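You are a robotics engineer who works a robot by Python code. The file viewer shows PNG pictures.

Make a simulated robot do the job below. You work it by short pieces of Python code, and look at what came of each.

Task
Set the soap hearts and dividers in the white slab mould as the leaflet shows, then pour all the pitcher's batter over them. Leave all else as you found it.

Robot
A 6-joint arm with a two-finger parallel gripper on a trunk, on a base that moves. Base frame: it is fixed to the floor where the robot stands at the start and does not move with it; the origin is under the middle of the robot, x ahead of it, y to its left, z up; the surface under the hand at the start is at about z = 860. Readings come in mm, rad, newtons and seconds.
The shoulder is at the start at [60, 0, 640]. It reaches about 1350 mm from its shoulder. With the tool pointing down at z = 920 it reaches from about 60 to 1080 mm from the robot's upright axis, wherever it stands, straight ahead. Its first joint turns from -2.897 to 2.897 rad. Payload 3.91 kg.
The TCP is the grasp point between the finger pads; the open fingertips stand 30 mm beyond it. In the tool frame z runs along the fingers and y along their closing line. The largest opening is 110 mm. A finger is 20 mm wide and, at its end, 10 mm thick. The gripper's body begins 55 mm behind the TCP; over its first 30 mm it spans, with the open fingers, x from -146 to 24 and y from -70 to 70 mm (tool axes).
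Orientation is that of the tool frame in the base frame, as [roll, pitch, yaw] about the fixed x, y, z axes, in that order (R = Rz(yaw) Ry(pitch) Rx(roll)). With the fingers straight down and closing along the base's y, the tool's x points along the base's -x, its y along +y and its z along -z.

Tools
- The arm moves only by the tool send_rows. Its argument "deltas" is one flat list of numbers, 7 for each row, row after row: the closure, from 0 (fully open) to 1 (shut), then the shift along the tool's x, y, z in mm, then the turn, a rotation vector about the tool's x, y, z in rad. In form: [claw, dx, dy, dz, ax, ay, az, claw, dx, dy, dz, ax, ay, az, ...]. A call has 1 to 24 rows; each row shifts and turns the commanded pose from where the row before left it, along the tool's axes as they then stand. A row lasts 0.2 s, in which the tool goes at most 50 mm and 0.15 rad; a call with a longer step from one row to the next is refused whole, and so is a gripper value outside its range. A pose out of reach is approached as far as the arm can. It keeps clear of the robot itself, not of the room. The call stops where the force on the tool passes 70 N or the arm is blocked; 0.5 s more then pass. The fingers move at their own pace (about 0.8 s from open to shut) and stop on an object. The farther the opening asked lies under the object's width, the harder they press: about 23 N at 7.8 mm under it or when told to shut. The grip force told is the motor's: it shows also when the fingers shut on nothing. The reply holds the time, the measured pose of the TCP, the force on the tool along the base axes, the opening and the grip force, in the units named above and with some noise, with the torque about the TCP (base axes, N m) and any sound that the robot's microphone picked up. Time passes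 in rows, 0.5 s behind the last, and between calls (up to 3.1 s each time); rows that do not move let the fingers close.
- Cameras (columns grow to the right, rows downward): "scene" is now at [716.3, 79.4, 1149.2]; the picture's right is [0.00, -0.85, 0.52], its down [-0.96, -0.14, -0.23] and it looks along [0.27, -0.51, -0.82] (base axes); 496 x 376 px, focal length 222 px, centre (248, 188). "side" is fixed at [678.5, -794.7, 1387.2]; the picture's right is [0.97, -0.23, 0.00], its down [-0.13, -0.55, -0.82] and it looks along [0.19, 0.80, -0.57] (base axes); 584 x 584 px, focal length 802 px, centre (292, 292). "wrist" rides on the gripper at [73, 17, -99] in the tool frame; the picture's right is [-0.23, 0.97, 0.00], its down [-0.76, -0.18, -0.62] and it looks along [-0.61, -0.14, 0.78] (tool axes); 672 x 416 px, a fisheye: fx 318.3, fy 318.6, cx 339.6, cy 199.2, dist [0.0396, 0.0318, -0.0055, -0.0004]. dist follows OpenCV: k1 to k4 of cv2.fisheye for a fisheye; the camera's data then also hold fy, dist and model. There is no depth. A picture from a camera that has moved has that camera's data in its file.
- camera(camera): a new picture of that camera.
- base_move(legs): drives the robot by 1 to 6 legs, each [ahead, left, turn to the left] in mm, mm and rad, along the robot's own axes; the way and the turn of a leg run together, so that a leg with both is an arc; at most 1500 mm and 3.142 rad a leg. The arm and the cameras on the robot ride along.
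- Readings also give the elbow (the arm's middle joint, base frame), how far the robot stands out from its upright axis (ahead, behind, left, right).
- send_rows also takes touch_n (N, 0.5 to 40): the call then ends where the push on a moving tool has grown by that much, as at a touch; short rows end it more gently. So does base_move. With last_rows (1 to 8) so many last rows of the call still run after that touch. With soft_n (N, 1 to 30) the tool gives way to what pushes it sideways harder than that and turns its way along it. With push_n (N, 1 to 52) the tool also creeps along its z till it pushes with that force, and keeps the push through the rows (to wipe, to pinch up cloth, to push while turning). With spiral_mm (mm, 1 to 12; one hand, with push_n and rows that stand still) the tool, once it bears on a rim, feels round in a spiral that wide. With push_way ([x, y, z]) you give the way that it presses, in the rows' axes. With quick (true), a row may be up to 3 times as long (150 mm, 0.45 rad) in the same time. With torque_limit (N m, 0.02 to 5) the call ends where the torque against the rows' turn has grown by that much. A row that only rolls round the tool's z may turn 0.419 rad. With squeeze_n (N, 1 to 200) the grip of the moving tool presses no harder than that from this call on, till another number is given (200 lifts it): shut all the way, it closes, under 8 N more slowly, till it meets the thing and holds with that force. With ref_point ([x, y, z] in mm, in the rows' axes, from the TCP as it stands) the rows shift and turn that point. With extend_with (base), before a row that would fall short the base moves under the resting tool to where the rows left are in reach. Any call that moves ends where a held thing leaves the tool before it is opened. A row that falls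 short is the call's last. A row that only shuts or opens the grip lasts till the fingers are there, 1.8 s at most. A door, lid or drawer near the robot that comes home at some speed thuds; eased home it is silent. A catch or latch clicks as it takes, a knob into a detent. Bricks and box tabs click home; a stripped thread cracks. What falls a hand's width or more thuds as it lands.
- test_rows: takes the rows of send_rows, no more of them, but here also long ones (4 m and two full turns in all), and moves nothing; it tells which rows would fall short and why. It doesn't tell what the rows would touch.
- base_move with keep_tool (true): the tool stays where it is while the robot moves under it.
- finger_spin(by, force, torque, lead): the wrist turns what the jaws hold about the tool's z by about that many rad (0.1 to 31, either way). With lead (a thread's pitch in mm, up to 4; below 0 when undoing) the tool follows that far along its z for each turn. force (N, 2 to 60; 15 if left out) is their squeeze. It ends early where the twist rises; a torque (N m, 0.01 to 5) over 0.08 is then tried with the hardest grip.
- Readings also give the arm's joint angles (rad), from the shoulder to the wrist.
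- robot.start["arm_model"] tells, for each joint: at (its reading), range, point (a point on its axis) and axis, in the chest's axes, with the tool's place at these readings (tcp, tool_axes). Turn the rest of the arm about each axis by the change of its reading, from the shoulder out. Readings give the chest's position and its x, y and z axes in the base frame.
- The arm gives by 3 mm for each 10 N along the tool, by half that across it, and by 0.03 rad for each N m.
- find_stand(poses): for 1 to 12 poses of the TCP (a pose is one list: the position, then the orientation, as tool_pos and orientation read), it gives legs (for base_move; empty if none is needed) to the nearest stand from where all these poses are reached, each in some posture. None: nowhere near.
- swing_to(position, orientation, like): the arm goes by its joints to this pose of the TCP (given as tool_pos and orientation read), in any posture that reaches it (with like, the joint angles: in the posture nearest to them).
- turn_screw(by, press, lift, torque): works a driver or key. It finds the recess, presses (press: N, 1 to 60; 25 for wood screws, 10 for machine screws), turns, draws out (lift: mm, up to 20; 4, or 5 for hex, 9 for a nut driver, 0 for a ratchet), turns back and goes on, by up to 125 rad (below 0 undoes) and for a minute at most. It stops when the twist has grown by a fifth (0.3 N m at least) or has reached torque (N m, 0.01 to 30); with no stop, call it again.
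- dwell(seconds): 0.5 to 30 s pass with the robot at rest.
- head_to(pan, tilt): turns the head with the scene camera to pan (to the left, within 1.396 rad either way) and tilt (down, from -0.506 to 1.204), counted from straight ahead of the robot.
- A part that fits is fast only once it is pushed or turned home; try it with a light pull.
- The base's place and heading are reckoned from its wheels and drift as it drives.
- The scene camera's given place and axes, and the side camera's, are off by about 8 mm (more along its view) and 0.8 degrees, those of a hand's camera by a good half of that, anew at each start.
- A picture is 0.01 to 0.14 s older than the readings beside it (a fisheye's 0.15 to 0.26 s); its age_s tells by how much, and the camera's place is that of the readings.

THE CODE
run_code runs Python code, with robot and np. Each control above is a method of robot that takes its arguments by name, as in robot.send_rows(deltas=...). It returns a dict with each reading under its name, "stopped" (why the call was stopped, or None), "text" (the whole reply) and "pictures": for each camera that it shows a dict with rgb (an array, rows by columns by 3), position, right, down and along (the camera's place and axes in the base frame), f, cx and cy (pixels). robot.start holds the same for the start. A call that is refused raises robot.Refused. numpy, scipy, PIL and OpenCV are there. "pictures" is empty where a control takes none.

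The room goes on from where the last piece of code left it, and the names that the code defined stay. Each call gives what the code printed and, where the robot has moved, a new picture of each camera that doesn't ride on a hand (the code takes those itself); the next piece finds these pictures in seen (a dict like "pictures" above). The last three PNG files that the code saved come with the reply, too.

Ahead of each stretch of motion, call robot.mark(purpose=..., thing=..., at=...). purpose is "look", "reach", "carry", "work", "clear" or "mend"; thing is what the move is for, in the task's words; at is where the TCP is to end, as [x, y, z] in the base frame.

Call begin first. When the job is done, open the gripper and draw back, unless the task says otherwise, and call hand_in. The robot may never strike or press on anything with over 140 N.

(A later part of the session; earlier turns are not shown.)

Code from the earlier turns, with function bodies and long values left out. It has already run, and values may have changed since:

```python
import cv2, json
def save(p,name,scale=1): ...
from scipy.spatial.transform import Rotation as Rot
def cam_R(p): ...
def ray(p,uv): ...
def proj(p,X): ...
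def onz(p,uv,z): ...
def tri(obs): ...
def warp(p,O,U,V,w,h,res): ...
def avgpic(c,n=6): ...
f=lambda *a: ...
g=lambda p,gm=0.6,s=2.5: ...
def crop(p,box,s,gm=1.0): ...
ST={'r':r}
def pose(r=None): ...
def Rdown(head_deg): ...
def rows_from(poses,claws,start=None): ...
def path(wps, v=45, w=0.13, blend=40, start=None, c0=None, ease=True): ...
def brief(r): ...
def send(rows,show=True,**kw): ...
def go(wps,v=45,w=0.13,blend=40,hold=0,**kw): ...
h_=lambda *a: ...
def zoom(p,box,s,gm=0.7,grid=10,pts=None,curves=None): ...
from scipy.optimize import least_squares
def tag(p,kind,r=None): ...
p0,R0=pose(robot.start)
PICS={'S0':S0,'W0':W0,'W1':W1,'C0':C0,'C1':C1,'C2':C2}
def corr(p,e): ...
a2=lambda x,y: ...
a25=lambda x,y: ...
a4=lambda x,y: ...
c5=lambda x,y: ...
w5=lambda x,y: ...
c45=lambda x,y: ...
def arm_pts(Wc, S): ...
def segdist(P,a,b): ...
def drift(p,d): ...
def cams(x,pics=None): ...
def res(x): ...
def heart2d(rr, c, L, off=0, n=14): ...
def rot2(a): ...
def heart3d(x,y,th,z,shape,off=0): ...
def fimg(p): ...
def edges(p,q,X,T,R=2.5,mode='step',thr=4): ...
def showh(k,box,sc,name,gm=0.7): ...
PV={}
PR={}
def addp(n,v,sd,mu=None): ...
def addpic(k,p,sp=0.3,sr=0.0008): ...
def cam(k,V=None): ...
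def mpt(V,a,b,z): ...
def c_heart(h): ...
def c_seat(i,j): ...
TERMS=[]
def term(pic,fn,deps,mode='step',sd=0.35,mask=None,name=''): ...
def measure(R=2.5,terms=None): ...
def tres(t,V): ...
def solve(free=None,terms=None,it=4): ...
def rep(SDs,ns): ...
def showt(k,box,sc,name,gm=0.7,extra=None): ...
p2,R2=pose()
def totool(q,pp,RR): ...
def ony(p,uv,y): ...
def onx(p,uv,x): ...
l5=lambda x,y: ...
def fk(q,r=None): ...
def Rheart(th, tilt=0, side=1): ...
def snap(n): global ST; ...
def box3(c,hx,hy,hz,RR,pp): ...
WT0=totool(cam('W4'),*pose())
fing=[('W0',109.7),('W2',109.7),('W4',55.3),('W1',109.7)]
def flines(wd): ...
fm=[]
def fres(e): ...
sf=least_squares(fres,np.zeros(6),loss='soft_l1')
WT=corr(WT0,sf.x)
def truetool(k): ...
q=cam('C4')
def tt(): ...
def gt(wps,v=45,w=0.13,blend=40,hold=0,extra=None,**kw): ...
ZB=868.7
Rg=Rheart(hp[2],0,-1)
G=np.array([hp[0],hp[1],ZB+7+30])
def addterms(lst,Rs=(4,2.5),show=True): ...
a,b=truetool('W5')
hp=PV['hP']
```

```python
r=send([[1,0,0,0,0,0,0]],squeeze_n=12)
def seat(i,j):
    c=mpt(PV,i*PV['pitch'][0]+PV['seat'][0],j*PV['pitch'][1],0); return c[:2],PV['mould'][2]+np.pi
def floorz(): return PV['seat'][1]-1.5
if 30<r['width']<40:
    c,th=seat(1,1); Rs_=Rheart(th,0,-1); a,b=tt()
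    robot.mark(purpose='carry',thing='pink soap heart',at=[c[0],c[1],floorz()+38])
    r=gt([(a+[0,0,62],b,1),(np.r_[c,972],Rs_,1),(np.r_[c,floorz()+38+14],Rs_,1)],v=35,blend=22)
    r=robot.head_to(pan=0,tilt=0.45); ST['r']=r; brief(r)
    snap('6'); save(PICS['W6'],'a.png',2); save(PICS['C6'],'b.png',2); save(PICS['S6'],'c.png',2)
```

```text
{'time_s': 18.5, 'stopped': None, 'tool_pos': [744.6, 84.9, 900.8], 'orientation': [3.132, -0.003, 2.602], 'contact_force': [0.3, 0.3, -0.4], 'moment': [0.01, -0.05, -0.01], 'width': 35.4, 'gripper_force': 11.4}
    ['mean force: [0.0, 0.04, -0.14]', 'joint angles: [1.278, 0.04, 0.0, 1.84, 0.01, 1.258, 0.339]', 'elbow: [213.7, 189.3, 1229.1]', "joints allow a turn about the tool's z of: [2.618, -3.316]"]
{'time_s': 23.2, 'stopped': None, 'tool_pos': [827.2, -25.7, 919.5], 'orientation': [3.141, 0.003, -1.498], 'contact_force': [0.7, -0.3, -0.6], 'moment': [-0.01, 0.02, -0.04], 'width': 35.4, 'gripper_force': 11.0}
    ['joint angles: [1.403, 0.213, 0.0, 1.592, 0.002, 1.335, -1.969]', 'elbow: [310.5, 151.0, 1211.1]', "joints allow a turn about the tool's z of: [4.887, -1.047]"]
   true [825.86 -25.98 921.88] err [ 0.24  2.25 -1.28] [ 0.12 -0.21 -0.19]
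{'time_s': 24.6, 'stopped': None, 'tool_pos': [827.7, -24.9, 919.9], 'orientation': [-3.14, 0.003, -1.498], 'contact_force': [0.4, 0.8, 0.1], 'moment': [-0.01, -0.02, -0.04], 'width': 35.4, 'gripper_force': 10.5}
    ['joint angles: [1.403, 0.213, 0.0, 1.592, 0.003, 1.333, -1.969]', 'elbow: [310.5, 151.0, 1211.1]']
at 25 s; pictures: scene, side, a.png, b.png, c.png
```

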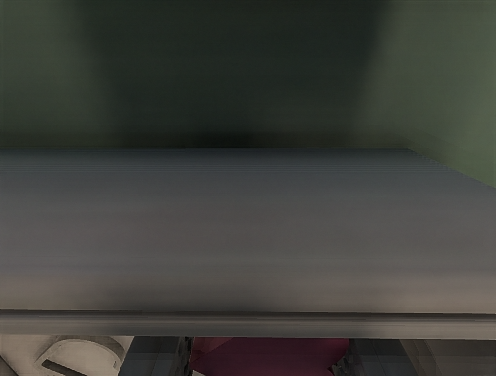

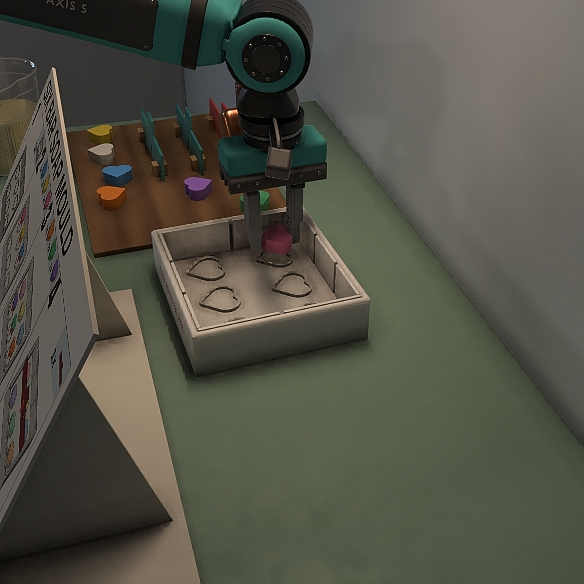

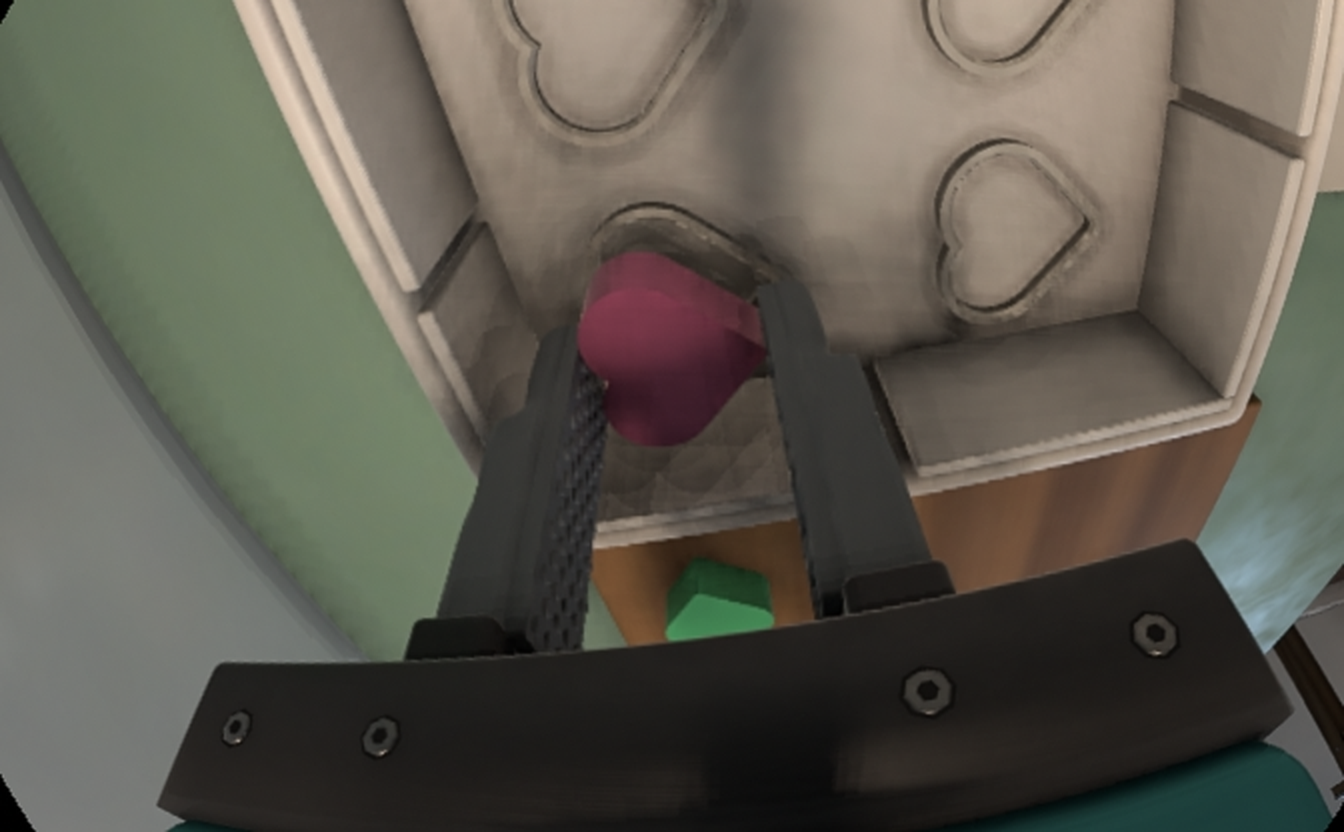

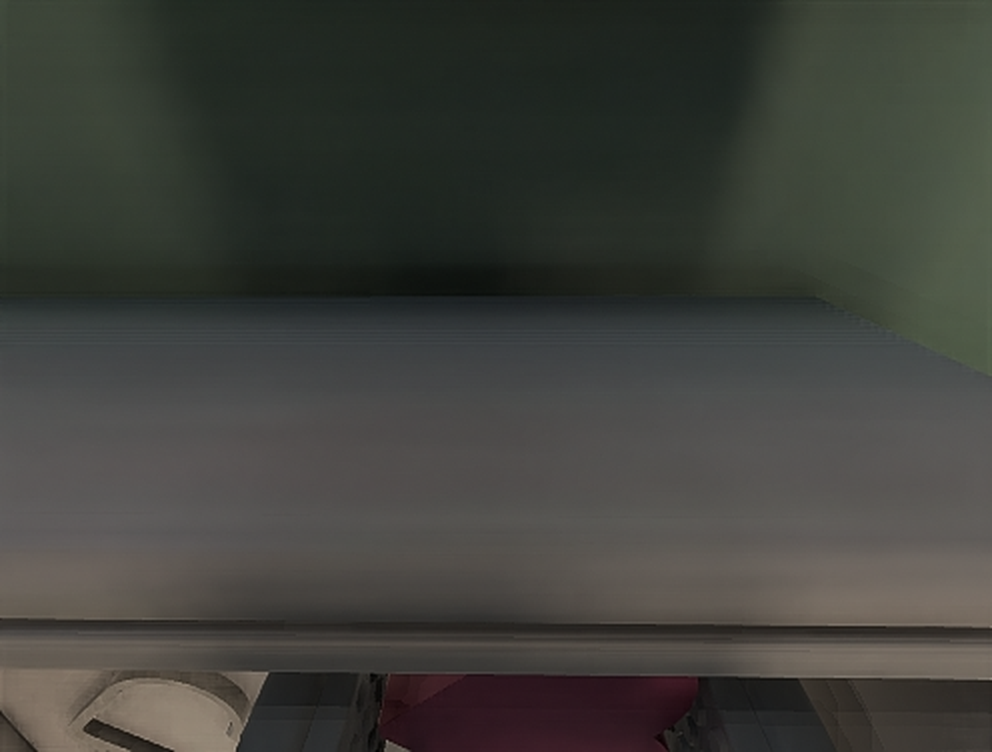

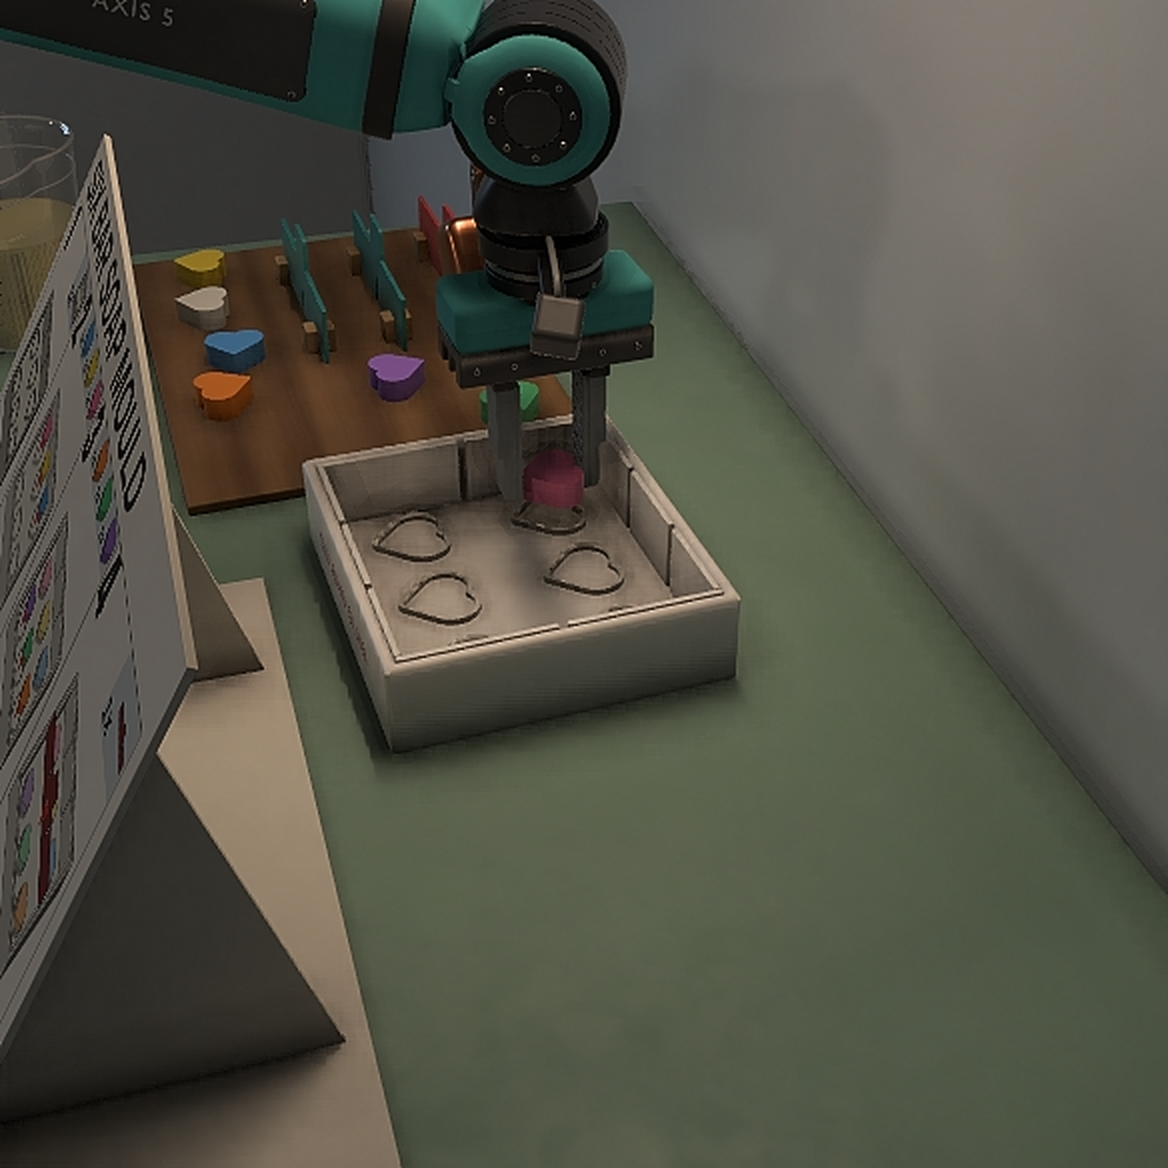

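```python
print(PICS['C6']['position'],cam('C6')['position'])
TH=16.0
def heart_local(z):
    Pp,N=heart2d(*PV['shape']); return np.c_[Pp,np.full(len(Pp),z)],np.c_[-N[:,1],N[:,0],0*N[:,0]],np.c_[N,0*N[:,0]]
def finger_occl(qt,X,wd):
    # points (tool frame) hidden by a finger, seen from camera qt (tool frame)
    o=qt['position']; ts=np.linspace(0.02,0.985,90); Pp=o+(X[:,None]-o)*ts[None,:,None]
    ay=np.abs(Pp[...,1]); return ((np.abs(Pp[...,0])<11.5)&(ay>wd/2-1.0)&(ay<wd/2+np.where(Pp[...,2]<1,16.5,11.5))&(Pp[...,2]<31.5)).any(1)
def fit_held(k,pos0,Rh0,wd,kc=None,sig=(2,2,1,.02,.02,.04),show=None):
    # heart (origin: centre of its bottom face, z up, tip +x) in the tool frame
    sig=np.array(sig); e=np.zeros(6); views=[(PICS[k],WT)]
    if kc: views.append((PICS[kc],totool(cam(kc),*truetool(k))))
    def place(e,X): return (Rh0*Rot.from_rotvec(e[3:])).apply(X)+pos0+Rh0.apply(e[:3])
    for R_ in (5,3,2):
        ms=[]
        for p,q in views:
          for z in (TH,0):
            X,T,N=heart_local(z); Xw=place(e,X); Rr=Rh0*Rot.from_rotvec(e[3:]); m,n,ok=edges(p,q,Xw,Rr.apply(T),R_,thr=3)
            v=q['position']-Xw; fc=(Rr.apply(N)*v).sum(1)/np.linalg.norm(v,axis=1)
            ok&=~finger_occl(q,Xw,wd)
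            if z==0: ok&=fc>0.2
            ms.append((q,X[ok],m[ok],n[ok]))
        fr=lambda e:np.concatenate([((proj(q,place(e,X))-m)*n).sum(1)/0.5 for q,X,m,n in ms if len(X)]+[e/sig])
        so=least_squares(fr,e,loss='soft_l1'); e=so.x
    rs=fr(e)[:-6]*0.5; print('held: n',[len(x[1]) for x in ms],'rms',np.sqrt(np.mean(rs**2)).round(2),'shift',e[:3],'turn',np.degrees(e[3:]))
    return pos0+Rh0.apply(e[:3]),Rh0*Rot.from_rotvec(e[3:])
def held_prior(k,h):
    a,b=truetool(k); hp=PV['h'+h]; pos=b.inv().apply(np.r_[hp[:2],PV['hz'][0]-TH]-a); pos[1]=0
    return pos,b.inv()*Rot.from_euler('z',hp[2])
hpos,hR=fit_held('W6',*held_prior('W5','P'),35.4); print(hpos)
def occl_mask(k,wd,hpos=None,hR=None):
    def mk(m,X):
        a,b=truetool(k); Xt=b.inv().apply(X-a); qt=totool(cam(k),a,b); ok=~finger_occl(qt,Xt,wd)
        if hpos is not None:
            hull=np.r_[[proj(qt,hR.apply(heart_local(z)[0])+hpos) for z in (0,TH)]].reshape(-1,2); hull=cv2.convexHull(hull.astype(np.float32))
            ok&=np.array([cv2.pointPolygonTest(hull,(float(u),float(v)),True)<-4 for u,v in proj(qt,Xt)])
        return ok
    return mk
S=addterms([('W6',[(1,0),(-1,1),(-1,0)])])
def held_curves(k,hpos,hR):
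    a,b=truetool(k); return [b.apply(hR.apply(heart_local(z)[0])+hpos)+a for z in (0,TH)]
showt('W6',(230,0,600,250),3.5,'a.png',0.55,extra=held_curves('W6',hpos,hR)+[c_seat(1,1)(PV,cam('W6'))[0]])
def seat_err(k,ij,hpos,hR):
    a,b=truetool(k); c,th=seat(*ij); hw=b.apply(hpos)+a; Rw=b*hR
    print('heart-seat',hw-np.r_[c,floorz()],'deg',np.degrees((Rw*Rot.from_euler('z',th).inv()).as_rotvec()))
seat_err('W6',(1,1),hpos,hR)
```

```text
[822.8  38.7 948.7] [820.51  33.22 931.  ]
held: n [34, 15] rms 0.4 shift [-0.04 -0.06  1.69] turn [ 0.14 -0.35  0.83]
[-0.41 -0.05 36.12]
[('W6', 'seat10', 11, 0.11), ('W6', 'seat-11', 29, 0.38), ('W6', 'seat-10', 11, 0.12)]
pic_W6 [-0.05  0.03 -0.19 -0.    0.    0.01] +- [0.29 0.27 0.27 0.04 0.04 0.04]
cam_wrist [ 0.16 -5.73  8.65  0.29  0.27  0.09] +- [0.29 0.42 0.48 0.08 0.06 0.05]
cam_scene [-2.41 -1.56 17.9  -0.94 -0.73 -0.13] +- [0.42 0.39 0.48 0.06 0.06 0.05]
hz [884.98] +- [0.45]
mould [788.07 -93.27   4.29] +- [2.87 0.35 0.07]
seat [ -0.33 873.64   1.     3.67] +- [2.87 0.51 0.12 0.12]
heart-seat [ 2.2   0.93 15.18] deg [-0.2   0.12  0.48]
at 25 s; pictures: a.png
```

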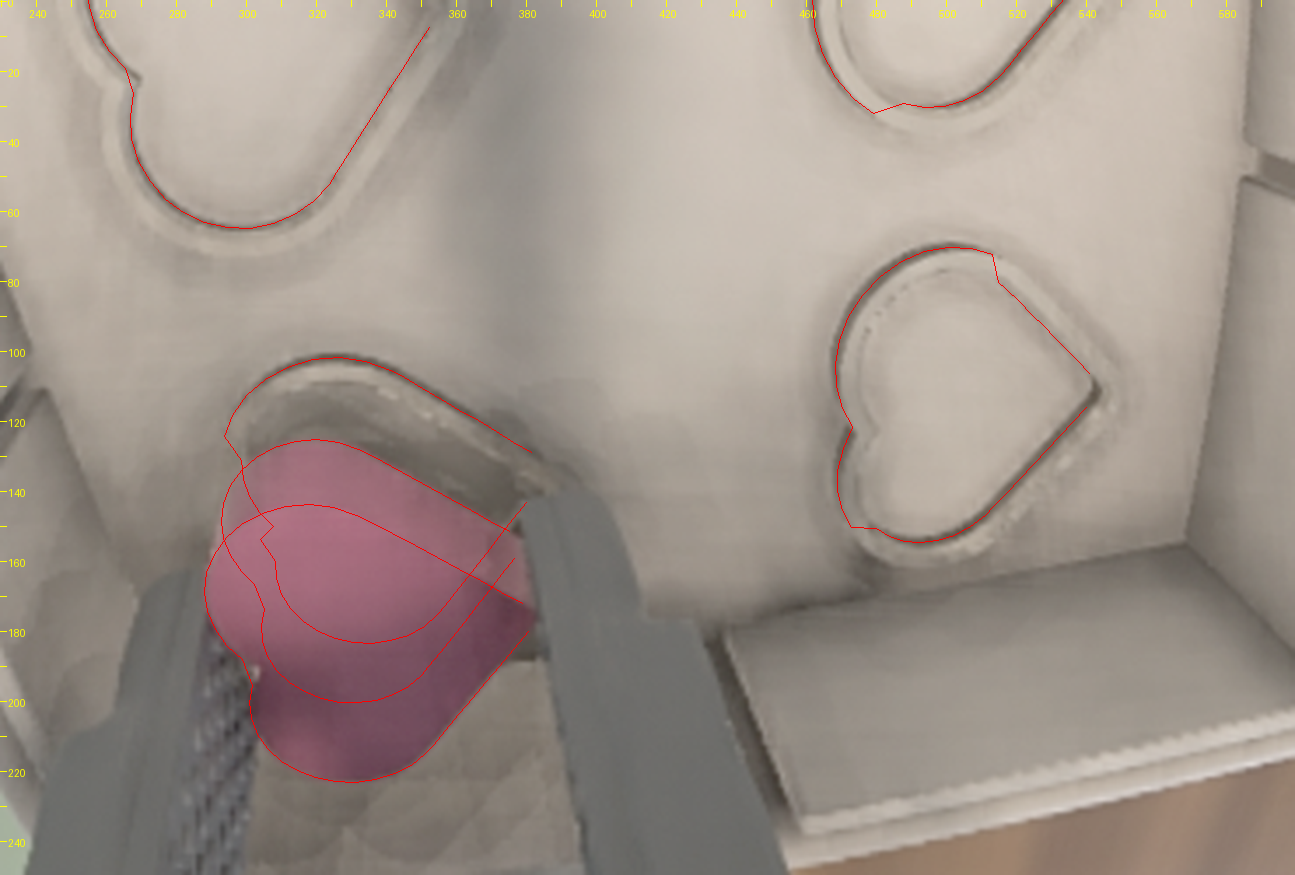

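```python
pr=held_prior('W5','P'); print(pr[0],PV['shape'])
for sz in (0.3,3):
    x5=fit_held('W5',*pr,50.2,sig=(2,2,sz,.01,.01,.04))
    hpos,hR=fit_held('W6',*pr,35.4,sig=(2,2,sz,.01,.01,.04)); seat_err('W6',(1,1),hpos,hR)
zoom(PICS['W6'],(270,105,410,235),8,0.6).save('a.png'); zoom(PICS['W5'],(270,105,410,235),8,0.6).save('b.png')
```

```text
[-0.26  0.   37.66] [11.74  8.27 24.89]
held: n [43, 15] rms 0.21 shift [-1.38  0.03  0.11] turn [-0.26  0.07  0.04]
held: n [34, 15] rms 0.4 shift [-0.05 -0.11  1.59] turn [ 0.14 -0.15  0.74]
heart-seat [ 2.22  0.9  15.23] deg [-0.17 -0.1   0.41]
held: n [43, 15] rms 0.21 shift [-1.37  0.06  0.17] turn [-0.24  0.08  0.03]
held: n [34, 15] rms 0.37 shift [-0.04  0.05  1.82] turn [ 0.2  -0.14  0.73]
heart-seat [ 2.21  0.74 15.46] deg [-0.24 -0.11  0.39]
at 25 s; pictures: a.png, b.png
```

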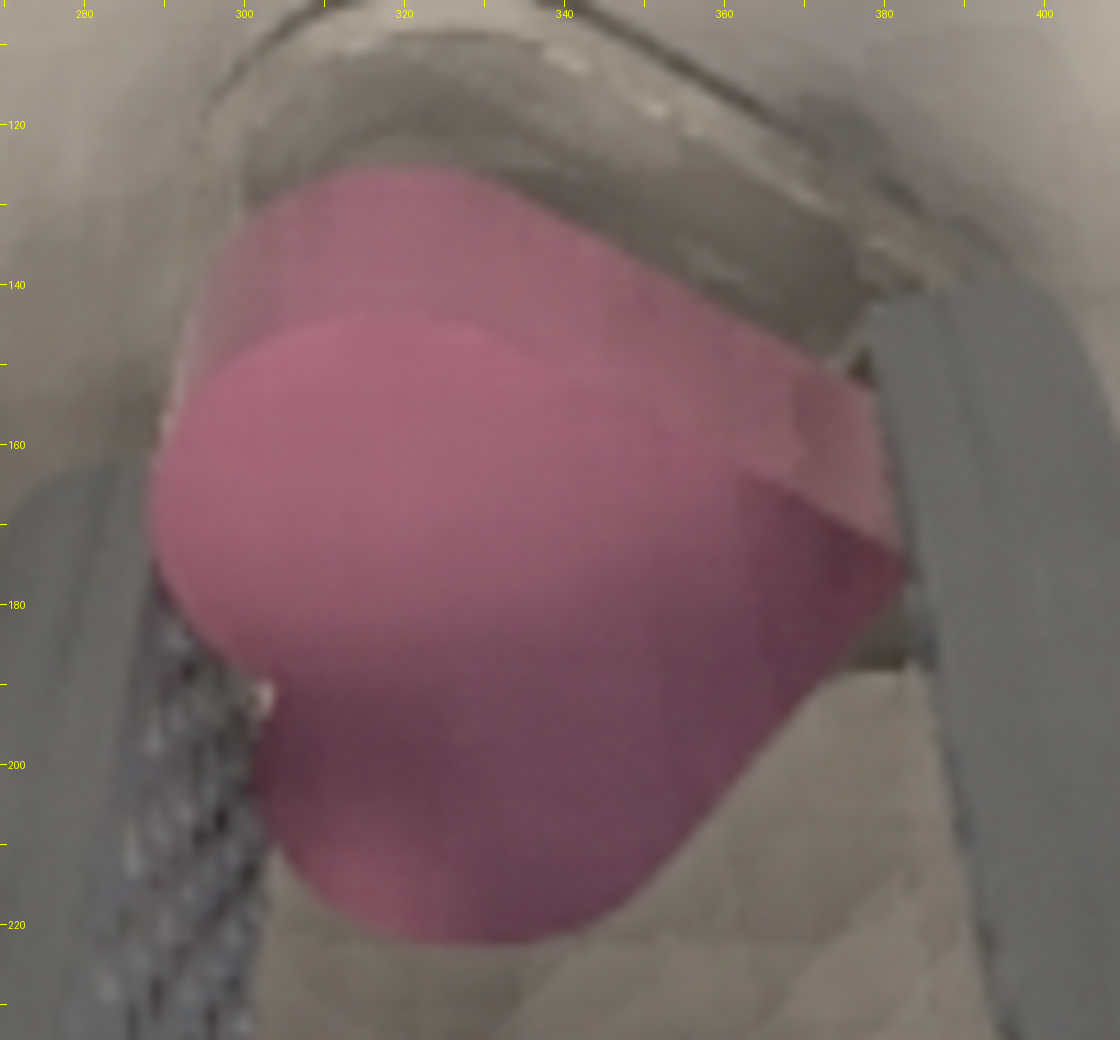

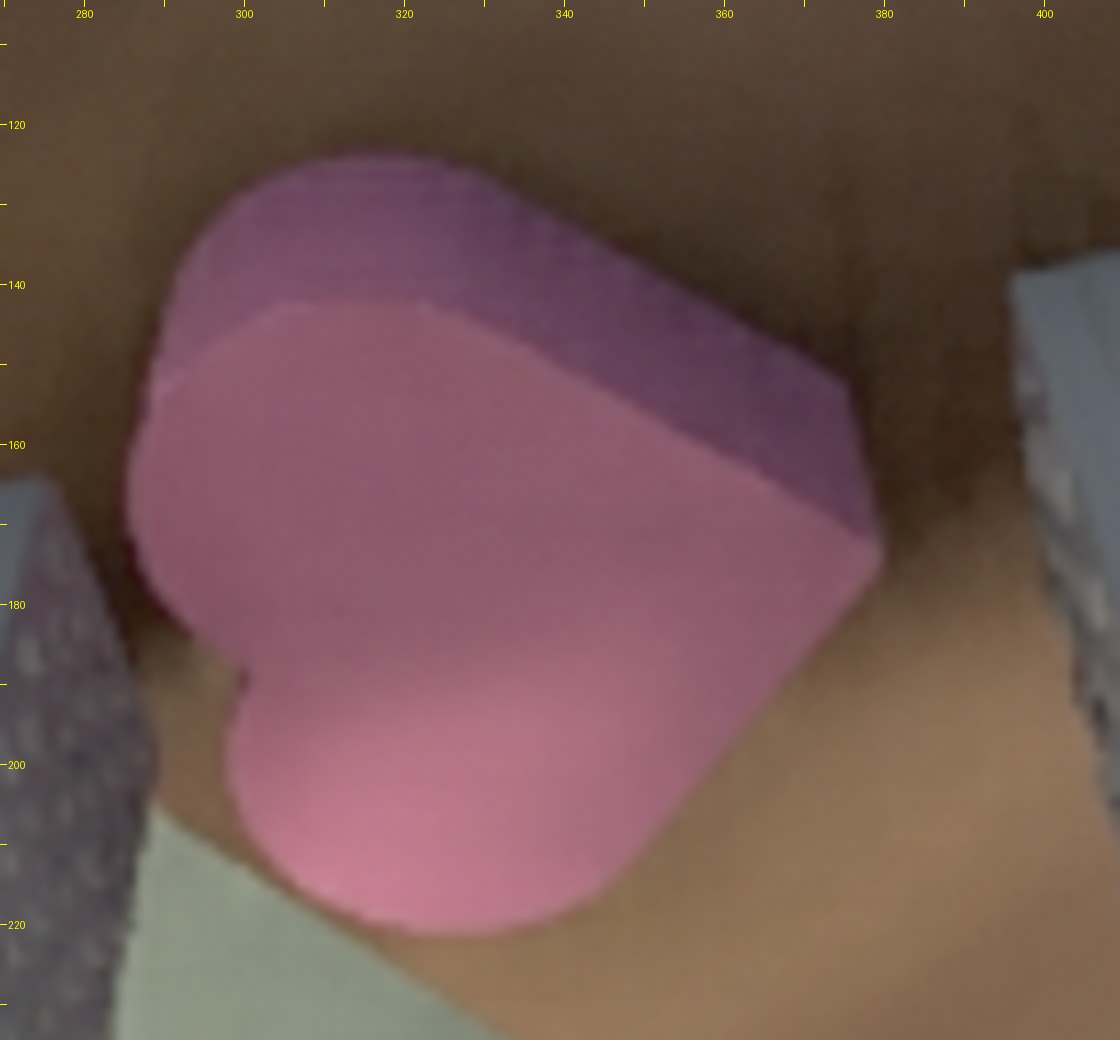

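```python
def fit_held(k,pos0,Rh0,wd,kc=None,sig=(2,2,0.5,.01,.01,.04),show=None,cmask=None):
    sig=np.array(sig); e=np.zeros(6); views=[(PICS[k],WT)]
    if kc: views.append((PICS[kc],totool(cam(kc),*truetool(k))))
    def place(e,X): return (Rh0*Rot.from_rotvec(e[3:])).apply(X)+pos0+Rh0.apply(e[:3])
    for R_ in (5,3,2):
        ms=[]
        for vi,(p,q) in enumerate(views):
          for z in (TH,0):
            X,T,N=heart_local(z); Xw=place(e,X); Rr=Rh0*Rot.from_rotvec(e[3:]); m,n,ok=edges(p,q,Xw,Rr.apply(T),R_*(1+vi),thr=5)
            v=q['position']-Xw; fc=(Rr.apply(N)*v).sum(1)/np.linalg.norm(v,axis=1)
            ok&=~finger_occl(q,Xw,wd)
            if z==0: ok&=fc>0.2
            if vi==1 and cmask: ok&=cmask(m)
            ms.append((q,X[ok],m[ok],n[ok],0.4*(1+1.5*vi)))
        rr_=lambda e:np.concatenate([((proj(q,place(e,X))-m)*n).sum(1)/sd for q,X,m,n,sd in ms if len(X)])
        for _ in range(4):
            wt=np.sqrt(1/(1+(rr_(e)/1.0)**2)) if _ else 1
            so=least_squares(lambda e:np.r_[rr_(e)*wt*0.6,e/sig],e); e=so.x
    rs=rr_(e); print('held: n',[len(x[1]) for x in ms],'med',np.median(np.abs(rs)).round(2),'shift',e[:3],'turn',np.degrees(e[3:]))
    if show: print((rs*0.4).round(1))
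    return pos0+Rh0.apply(e[:3]),Rh0*Rot.from_rotvec(e[3:])
for sz in (0.05,0.5,3):
    hpos,hR=fit_held('W6',*pr,35.4,sig=(2,2,sz,.01,.01,.04),show=True); seat_err('W6',(1,1),hpos,hR)
hA=fit_held('W6',*pr,35.4,sig=(2,2,0.05,.01,.01,.04))
q=cam('C6'); zoom(PICS['C6'],(150,310,400,376),5,0.45,curves=[proj(q,c) for c in held_curves('W6',*hA)]).save('a.png')
zoom(PICS['C6'],(150,310,400,376),5,0.45,curves=[proj(q,c) for c in held_curves('W6',hpos,hR)]).save('b.png')
```

```text
held: n [28, 15] med 0.78 shift [-0.01 -1.12  0.01] turn [-0.19 -0.21  0.67]
[ 0.2  0.1 -0.2  0.8  0.4  0.2 -0.4 -0.3 -0.3 -1.6 -1.5 -0.1 -1.2 -1.1
 -1.4 -0.5 -0.4 -0.8 -0.9 -0.5 -0.1 -0.2 -0.2 -0.1 -0.2 -0.3 -0.9 -0.4
 -0.4 -0.   0.   0.1 -0.2 -0.1 -0.1 -0.2 -0.1 -0.6 -0.1 -0.6 -0.5 -0.9
 -0.7]
heart-seat [ 2.11  1.9  13.65] deg [ 0.15 -0.02  0.33]
held: n [31, 15] med 0.42 shift [-0.05 -0.57  0.87] turn [-0.02 -0.08  0.73]
[ 0.1  0.  -0.3  0.6  0.2  0.1  0.1 -0.2 -0.1  0.  -1.  -0.4 -0.9  0.2
 -0.6 -0.5 -0.9 -0.1  0.1 -0.4 -0.6 -0.2  0.1  0.  -0.1 -0.  -0.  -0.1
 -0.6 -0.9 -0.2 -0.3  0.   0.   0.1 -0.2 -0.2 -0.2 -0.2 -0.2 -0.5  0.1
 -0.4 -0.2 -0.5 -0.1]
heart-seat [ 2.19  1.36 14.51] deg [-0.01 -0.15  0.39]
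held: n [32, 15] med 0.33 shift [-0.06 -0.04  1.69] turn [ 0.18 -0.01  0.65]
[-0.1 -0.1 -0.4  0.4  0.   0.1  0.1 -0.   0.1  0.2 -1.5 -0.4  0.1 -0.3
 -1.5 -0.   0.  -0.5  0.3  0.5 -0.1 -0.4  0.   0.1  0.2  0.   0.1  0.2
  0.  -0.3 -0.8  0.1 -0.3  0.1  0.1  0.1 -0.1 -0.1 -0.1 -0.1 -0.1 -0.4
  0.3 -0.1  0.2 -0.1  0.4]
heart-seat [ 2.22  0.83 15.33] deg [-0.21 -0.24  0.32]
held: n [28, 15] med 0.78 shift [-0.01 -1.12  0.01] turn [-0.19 -0.21  0.67]
at 25 s; pictures: a.png, b.png
```

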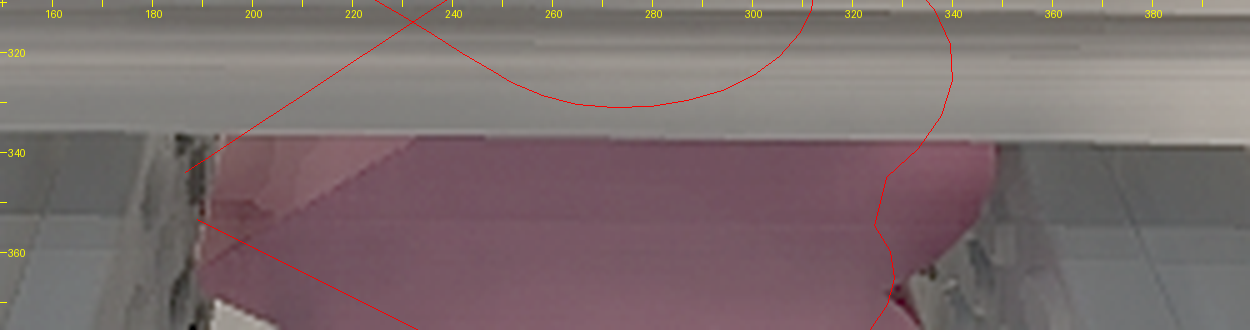

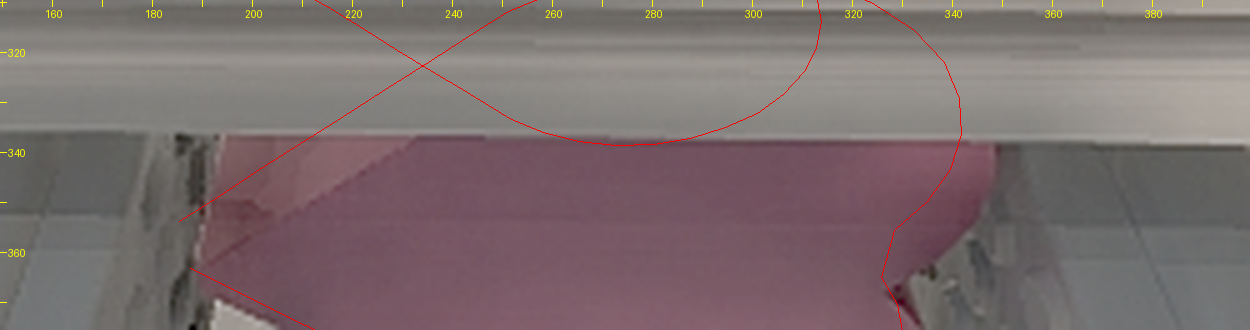

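```python
def seat_pose(ij,hpos,hR,dz):
    c,th=seat(*ij); Rt=Rot.from_euler('z',th)*hR.inv(); return np.r_[c,floorz()+dz]-Rt.apply(hpos),Rt
def seat_move(ij,hpos,hR,dz,level=False):
    # keep the present lean unless level; put the heart's bottom centre dz over the seat
    a,b=tt(); c,th=seat(*ij); Rw=b*hR; d=(Rot.from_euler('z',th)*Rw.inv()).as_rotvec()
    if not level: d[:2]=0
    Rt=Rot.from_rotvec(d)*b; return np.r_[c,floorz()+dz]-Rt.apply(hpos),Rt
hpos,hR=fit_held('W6',*pr,35.4,sig=(2,2,3,.01,.01,.04))
P_,R_=seat_move((1,1),hpos,hR,5.0)
r=gt([(P_,R_,1)],v=6)
snap('7')
S=addterms([('W7',[(1,0),(-1,1)])],Rs=(2.5,),show=False)
hpos,hR=fit_held('W7',hpos,hR,35.4,sig=(1,1,1,.01,.01,.02)); seat_err('W7',(1,1),hpos,hR)
showt('W7',(230,20,600,270),3.5,'a.png',0.55,extra=held_curves('W7',hpos,hR)+[c_seat(1,1)(PV,cam('W7'))[0]])
```

```text
held: n [32, 15] med 0.33 shift [-0.06 -0.04  1.69] turn [ 0.18 -0.01  0.65]
{'time_s': 25.6, 'stopped': None, 'tool_pos': [824.1, -26.5, 910.6], 'orientation': [-3.14, 0.003, -1.498], 'contact_force': [0.4, 0.4, -0.3], 'moment': [0.03, 0.01, -0.01], 'width': 35.4, 'gripper_force': 11.0}
    ['joint angles: [1.405, 0.211, 0.0, 1.613, 0.003, 1.314, -1.97]', 'elbow: [308.4, 149.0, 1210.5]', "joints allow a turn about the tool's z of: [4.887, -1.047]"]
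   true [822.92 -27.21 913.7 ] err [-1.22  0.69  0.59] [0.18 0.02 0.16]
held: n [35, 9] med 0.4 shift [0.02 0.1  0.11] turn [-0.03  0.02  0.12]
heart-seat [-0.39 -0.01  5.33] deg [-0.04 -0.28  0.3 ]
at 26 s; pictures: scene, side, a.png
```

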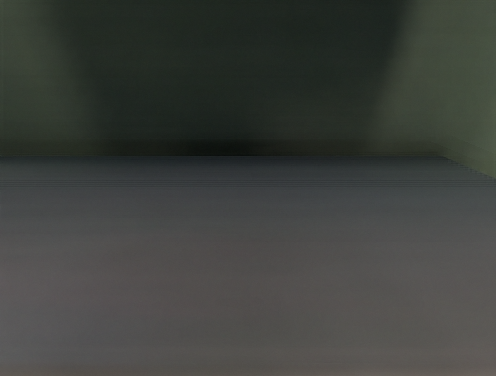

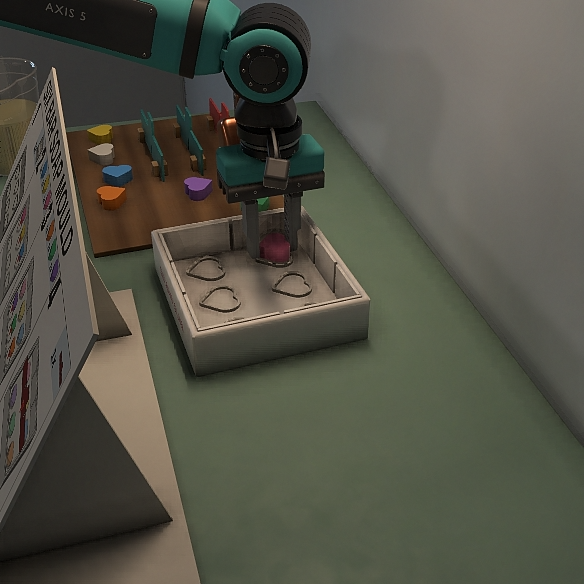

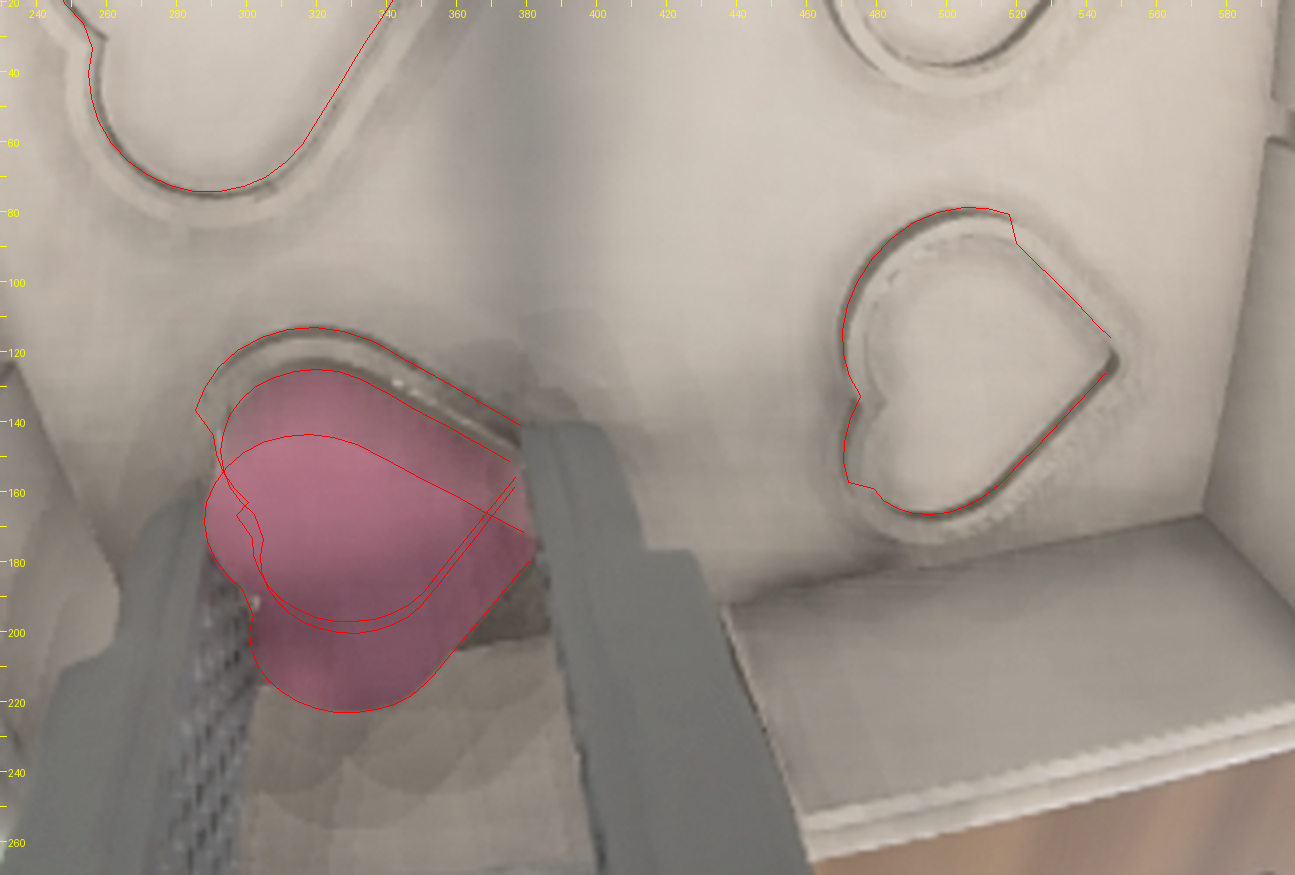

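```python
TERMS[:]=[t for t in TERMS if t['pic']!='W7']; SDs=solve(it=2)
def locfit(k,seats=(),hearts=(),wd=35,held=None,Rs=(4,2.5,2),sp=1.2,sr=0.002,extra=()):
    PV['pic_'+k]=np.zeros(6); PR['pic_'+k]=(np.zeros(6),np.array([sp]*3+[sr]*3)); ts=[]
    mk=occl_mask(k,wd,*(held or (None,None))) if k[0]=='W' else None
    for ij in seats: ts.append(dict(pic=k,fn=c_seat(*ij),deps=[],mode='dark',sd=0.4,mask=mk,name=str(ij)))
    for h in hearts: ts.append(dict(pic=k,fn=c_heart(h),deps=[],mode='step',sd=0.35,mask=mk,name=h))
    ts+=list(extra)
    for R_ in Rs: measure(R_,ts); S=solve(free=['pic_'+k],terms=ts,it=3)
    print([(t['name'],int(t['ok'].sum()),round(float(np.median(np.abs(tres(t,PV))))*t['sd'],2) if t['ok'].any() else None) for t in ts]); rep(S,['pic_'+k]); return ts
def showl(k,ts,box,sc,name,gm=0.55,extra=()):
    q=cam(k); zoom(PICS[k],box,sc,gm,curves=[proj(q,t['fn'](PV,q)[0]) for t in ts]+[proj(q,e) for e in extra],pts=np.concatenate([t['m'][t['ok']] for t in ts]) if ts else None).save(name)
ts=locfit('W7',[(1,1),(1,0),(-1,1),(-1,0)],wd=35.4,held=(hpos,hR)); seat_err('W7',(1,1),hpos,hR)
old=PICS['W7']['position'].copy(); snap('8'); print(PICS['W8']['position']-old, np.abs(PICS['W8']['rgb'].astype(float)-PICS['W7']['rgb']).mean())
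ts=locfit('W8',[(1,1),(1,0),(-1,1),(-1,0)],wd=35.4,held=(hpos,hR)); hpos,hR=fit_held('W8',hpos,hR,35.4,sig=(1,1,1,.01,.01,.02)); seat_err('W8',(1,1),hpos,hR)
showl('W8',ts,(230,20,600,270),3.5,'a.png',extra=held_curves('W8',hpos,hR))
```

```text
[('(1, 1)', 13, 0.07), ('(1, 0)', 15, 0.08), ('(-1, 1)', 29, 0.1), ('(-1, 0)', 13, 0.08)]
pic_W7 [-1.5  -0.68 -1.46  0.01  0.04 -0.1 ] +- [0.24 0.2  0.17 0.09 0.09 0.05]
heart-seat [-0.07 -0.97  6.41] deg [-0.01 -0.28  0.38]
[0. 0. 0.] 5.952762515262515
[('(1, 1)', 13, 0.06), ('(1, 0)', 15, 0.07), ('(-1, 1)', 29, 0.1), ('(-1, 0)', 13, 0.08)]
pic_W8 [-1.5  -0.68 -1.46  0.01  0.04 -0.1 ] +- [0.24 0.2  0.17 0.09 0.09 0.05]
held: n [35, 7] med 0.42 shift [-0.01  0.01 -0.  ] turn [ 0.01 -0.07  0.04]
heart-seat [-0.06 -0.98  6.4 ] deg [-0.03 -0.21  0.42]
at 26 s; pictures: a.png
```

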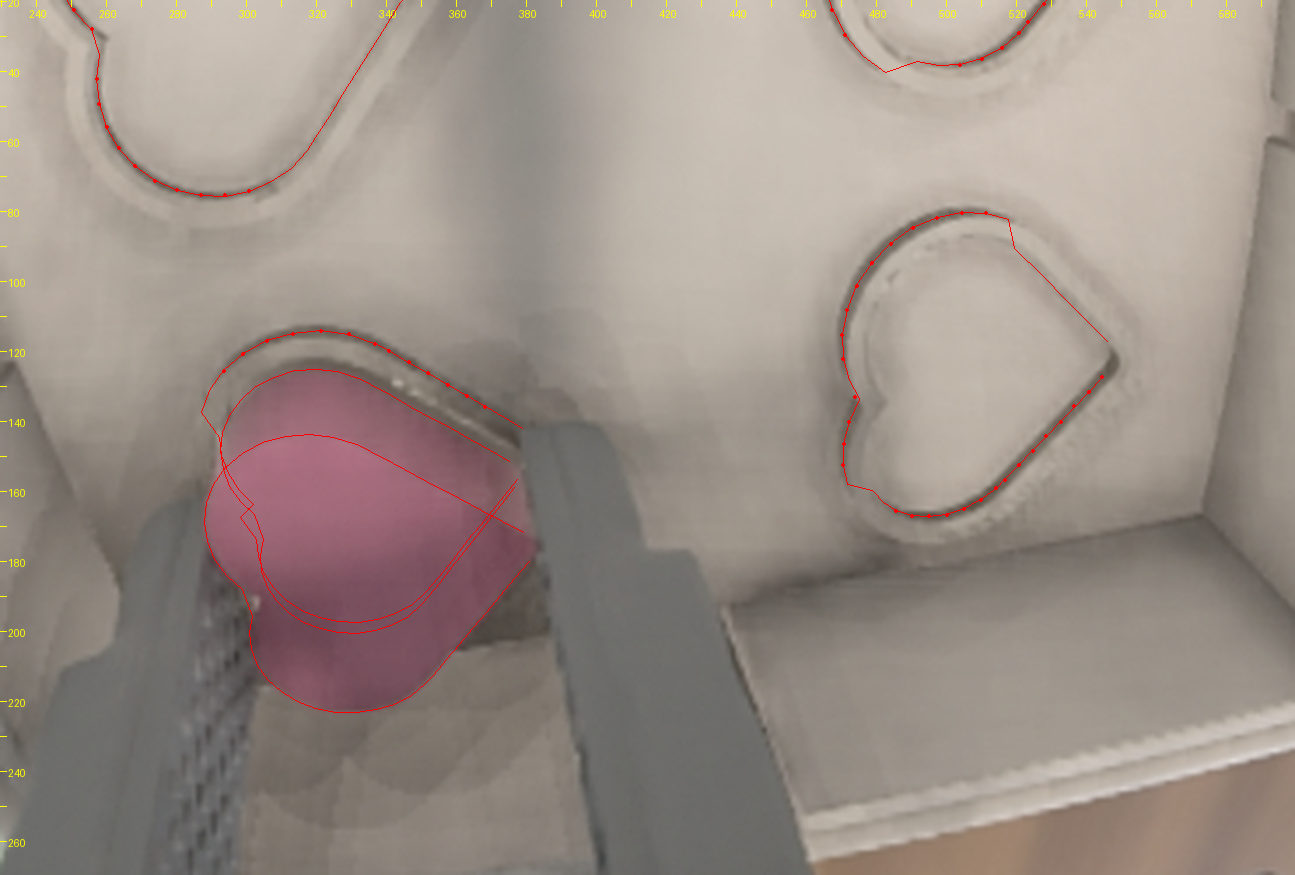

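```python
for k in ('W4','W5','W1'): PR['pic_'+k]=(np.zeros(6),np.array([2.]*3+[.004]*3))
PR['pic_C4']=(np.zeros(6),np.array([.7]*3+[.0015]*3))
for k in ('W7','W8'): PV['pic_'+k]=np.zeros(6)
r=robot.dwell(seconds=0.5); ST['r']=r; brief(r); snap('9'); print(PICS['W9']['position']-PICS['W8']['position'])
for R_ in (2,2): measure(R_); SDs=solve(it=2)
rep(SDs,['cam_side','cam_scene','cam_wrist','drift0','shape','hz','mould','pitch','seat']+['pic_'+k for k in ('W0','W2','W4','W5','W6','C0','C3','C4')])
ts=locfit('W9',[(1,1),(1,0),(-1,1),(-1,0)],wd=35.4,held=(hpos,hR)); hpos,hR=fit_held('W9',hpos,hR,35.4,sig=(1,1,1,.01,.01,.02)); seat_err('W9',(1,1),hpos,hR); print(hpos)
```

```text
{'time_s': 26.1, 'stopped': None, 'tool_pos': [824.1, -26.5, 910.7], 'orientation': [-3.14, 0.003, -1.498], 'contact_force': [-0.5, 0.4, -0.5], 'moment': [0.0, 0.01, 0.02], 'width': 35.4, 'gripper_force': 10.7}
    ['mean force: [-0.23, -0.05, -0.34]', 'joint angles: [1.405, 0.211, 0.0, 1.613, 0.003, 1.316, -1.97]', 'elbow: [308.4, 149.0, 1210.5]']
[0. 0. 0.]
cam_side [-4.65 -5.56  6.21 -0.85 -0.17  0.13] +- [1.53 1.26 2.76 0.08 0.1  0.07]
cam_scene [-2.49 -2.05 17.83 -0.96 -0.7  -0.15] +- [0.51 0.53 0.53 0.07 0.07 0.06]
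cam_wrist [-0.68 -5.59  8.54  0.29  0.32  0.07] +- [0.49 0.6  0.63 0.08 0.06 0.06]
drift0 [-2.45 -4.44 -1.67] +- [0.49 0.83 0.06]
shape [11.73  8.27 24.89] +- [0.04 0.05 0.11]
hz [884.93] +- [0.48]
mould [788.71 -93.38   4.33] +- [2.9  0.57 0.08]
pitch [41.45 62.89] +- [0.12 0.19]
seat [ -0.27 873.67   1.03   3.67] +- [2.87 0.54 0.12 0.12]
pic_W0 [ 0.11 -0.26  0.21  0.04  0.03  0.01] +- [0.28 0.27 0.27 0.04 0.04 0.04]
pic_W2 [-0.16  0.23 -0.07 -0.03 -0.04 -0.02] +- [0.28 0.28 0.29 0.04 0.04 0.04]
pic_W4 [ 1.12  0.32  1.68 -0.05  0.09  0.01] +- [0.85 0.79 0.66 0.2  0.19 0.13]
pic_W5 [ 1.41  0.    0.06  0.01  0.14 -0.  ] +- [0.76 0.69 0.65 0.18 0.17 0.12]
pic_W6 [-0.02 -0.02 -0.16 -0.    0.    0.01] +- [0.29 0.28 0.28 0.04 0.04 0.04]
pic_C0 [ 0.16 -0.08  0.09  0.    0.02  0.  ] +- [0.27 0.27 0.27 0.04 0.04 0.04]
pic_C3 [-0.22  0.04 -0.14 -0.01 -0.02 -0.01] +- [0.28 0.27 0.28 0.04 0.04 0.04]
pic_C4 [ 0.13  0.05 -0.27  0.04 -0.01 -0.01] +- [0.49 0.61 0.44 0.07 0.07 0.07]
[('(1, 1)', 14, 0.1), ('(1, 0)', 14, 0.07), ('(-1, 1)', 29, 0.11), ('(-1, 0)', 13, 0.07)]
pic_W9 [-1.04 -0.73 -0.47  0.02  0.05 -0.11] +- [0.23 0.19 0.17 0.09 0.09 0.05]
held: n [33, 9] med 0.43 shift [ 0.01 -0.06 -0.06] turn [-0.02  0.04  0.07]
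heart-seat [-0.44 -0.28  5.68] deg [ 0.   -0.2   0.51]
[-0.26 -0.04 35.92]
at 26 s; pictures: scene, side
```

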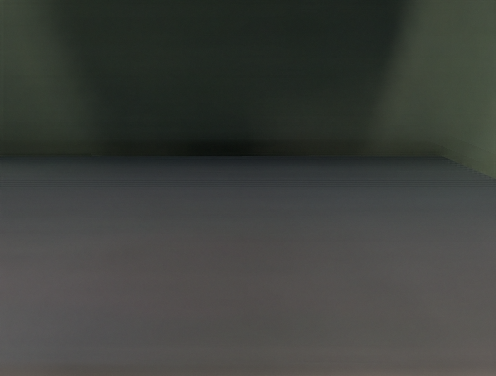

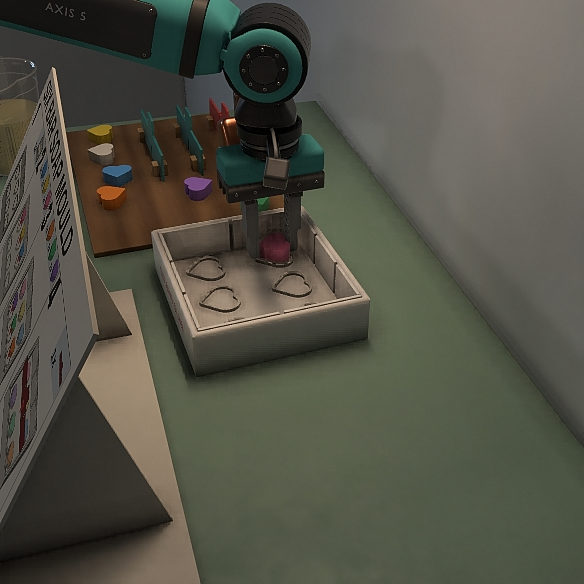

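```python
def rel(k,wps,v=6,w=0.13,blend=10,hold=0,ease=True,**kw):
    st=truetool(k); ps,cl=path(wps,v,w,blend,start=st,ease=ease); rows=rows_from(ps,cl,start=st)+[[cl[-1],0,0,0,0,0,0]]*hold
    return send(rows,**kw)
def seat_move(k,ij,hpos,hR,dz,level=False):
    a,b=truetool(k); c,th=seat(*ij); Rw=b*hR; d=(Rot.from_euler('z',th)*Rw.inv()).as_rotvec()
    if not level: d[:2]=0
    Rt=Rot.from_rotvec(d)*b; return np.r_[c,floorz()+dz]-Rt.apply(hpos),Rt
P1,R1_=seat_move('W9',(1,1),hpos,hR,4.0); P2,_=seat_move('W9',(1,1),hpos,hR,-2.0)
r=rel('W9',[(P1,R1_,1),(P2,R1_,1)],v=2,blend=0,ease=False,hold=2,touch_n=3)
snap('10'); ts=locfit('W10',[(1,1),(1,0),(-1,1),(-1,0)],wd=35.4,held=(hpos,hR)); h2=fit_held('W10',hpos,hR,35.4,sig=(1,1,1,.02,.02,.02)); seat_err('W10',(1,1),*h2)
zoom(PICS['W10'],(250,90,430,240),6,0.55).save('a.png')
```

```text
{'time_s': 27.6, 'stopped': "stopped in row 5: the force on the tool changed by as much as was asked; the commanded pose now lies on the row's line, as far along as the tool got", 'tool_pos': [824.3, -26.4, 905.0], 'orientation': [3.141, 0.002, -1.508], 'contact_force': [-0.6, -0.8, 2.1], 'moment': [-0.05, -0.02, 0.01], 'width': 35.3, 'gripper_force': 10.9}
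    ['joint angles: [1.405, 0.215, 0.0, 1.618, 0.002, 1.307, -1.96]', 'elbow: [311.5, 145.0, 1211.1]', "joints allow a turn about the tool's z of: [4.887, -1.047]", "stopped in row 5: the force on the tool changed by as much as was asked; the commanded pose now lies on the row's line, as far along as the tool got"]
[('(1, 1)', 12, 0.08), ('(1, 0)', 15, 0.11), ('(-1, 1)', 28, 0.08), ('(-1, 0)', 13, 0.12)]
pic_W10 [-1.33  0.25 -0.39 -0.06  0.02 -0.06] +- [0.22 0.19 0.16 0.09 0.09 0.05]
held: n [35, 15] med 0.55 shift [0.08 0.23 0.19] turn [0.24 0.04 0.11]
heart-seat [ 0.09 -0.6   1.03] deg [-0.37 -0.2   0.06]
at 28 s; pictures: scene, side, a.png
```

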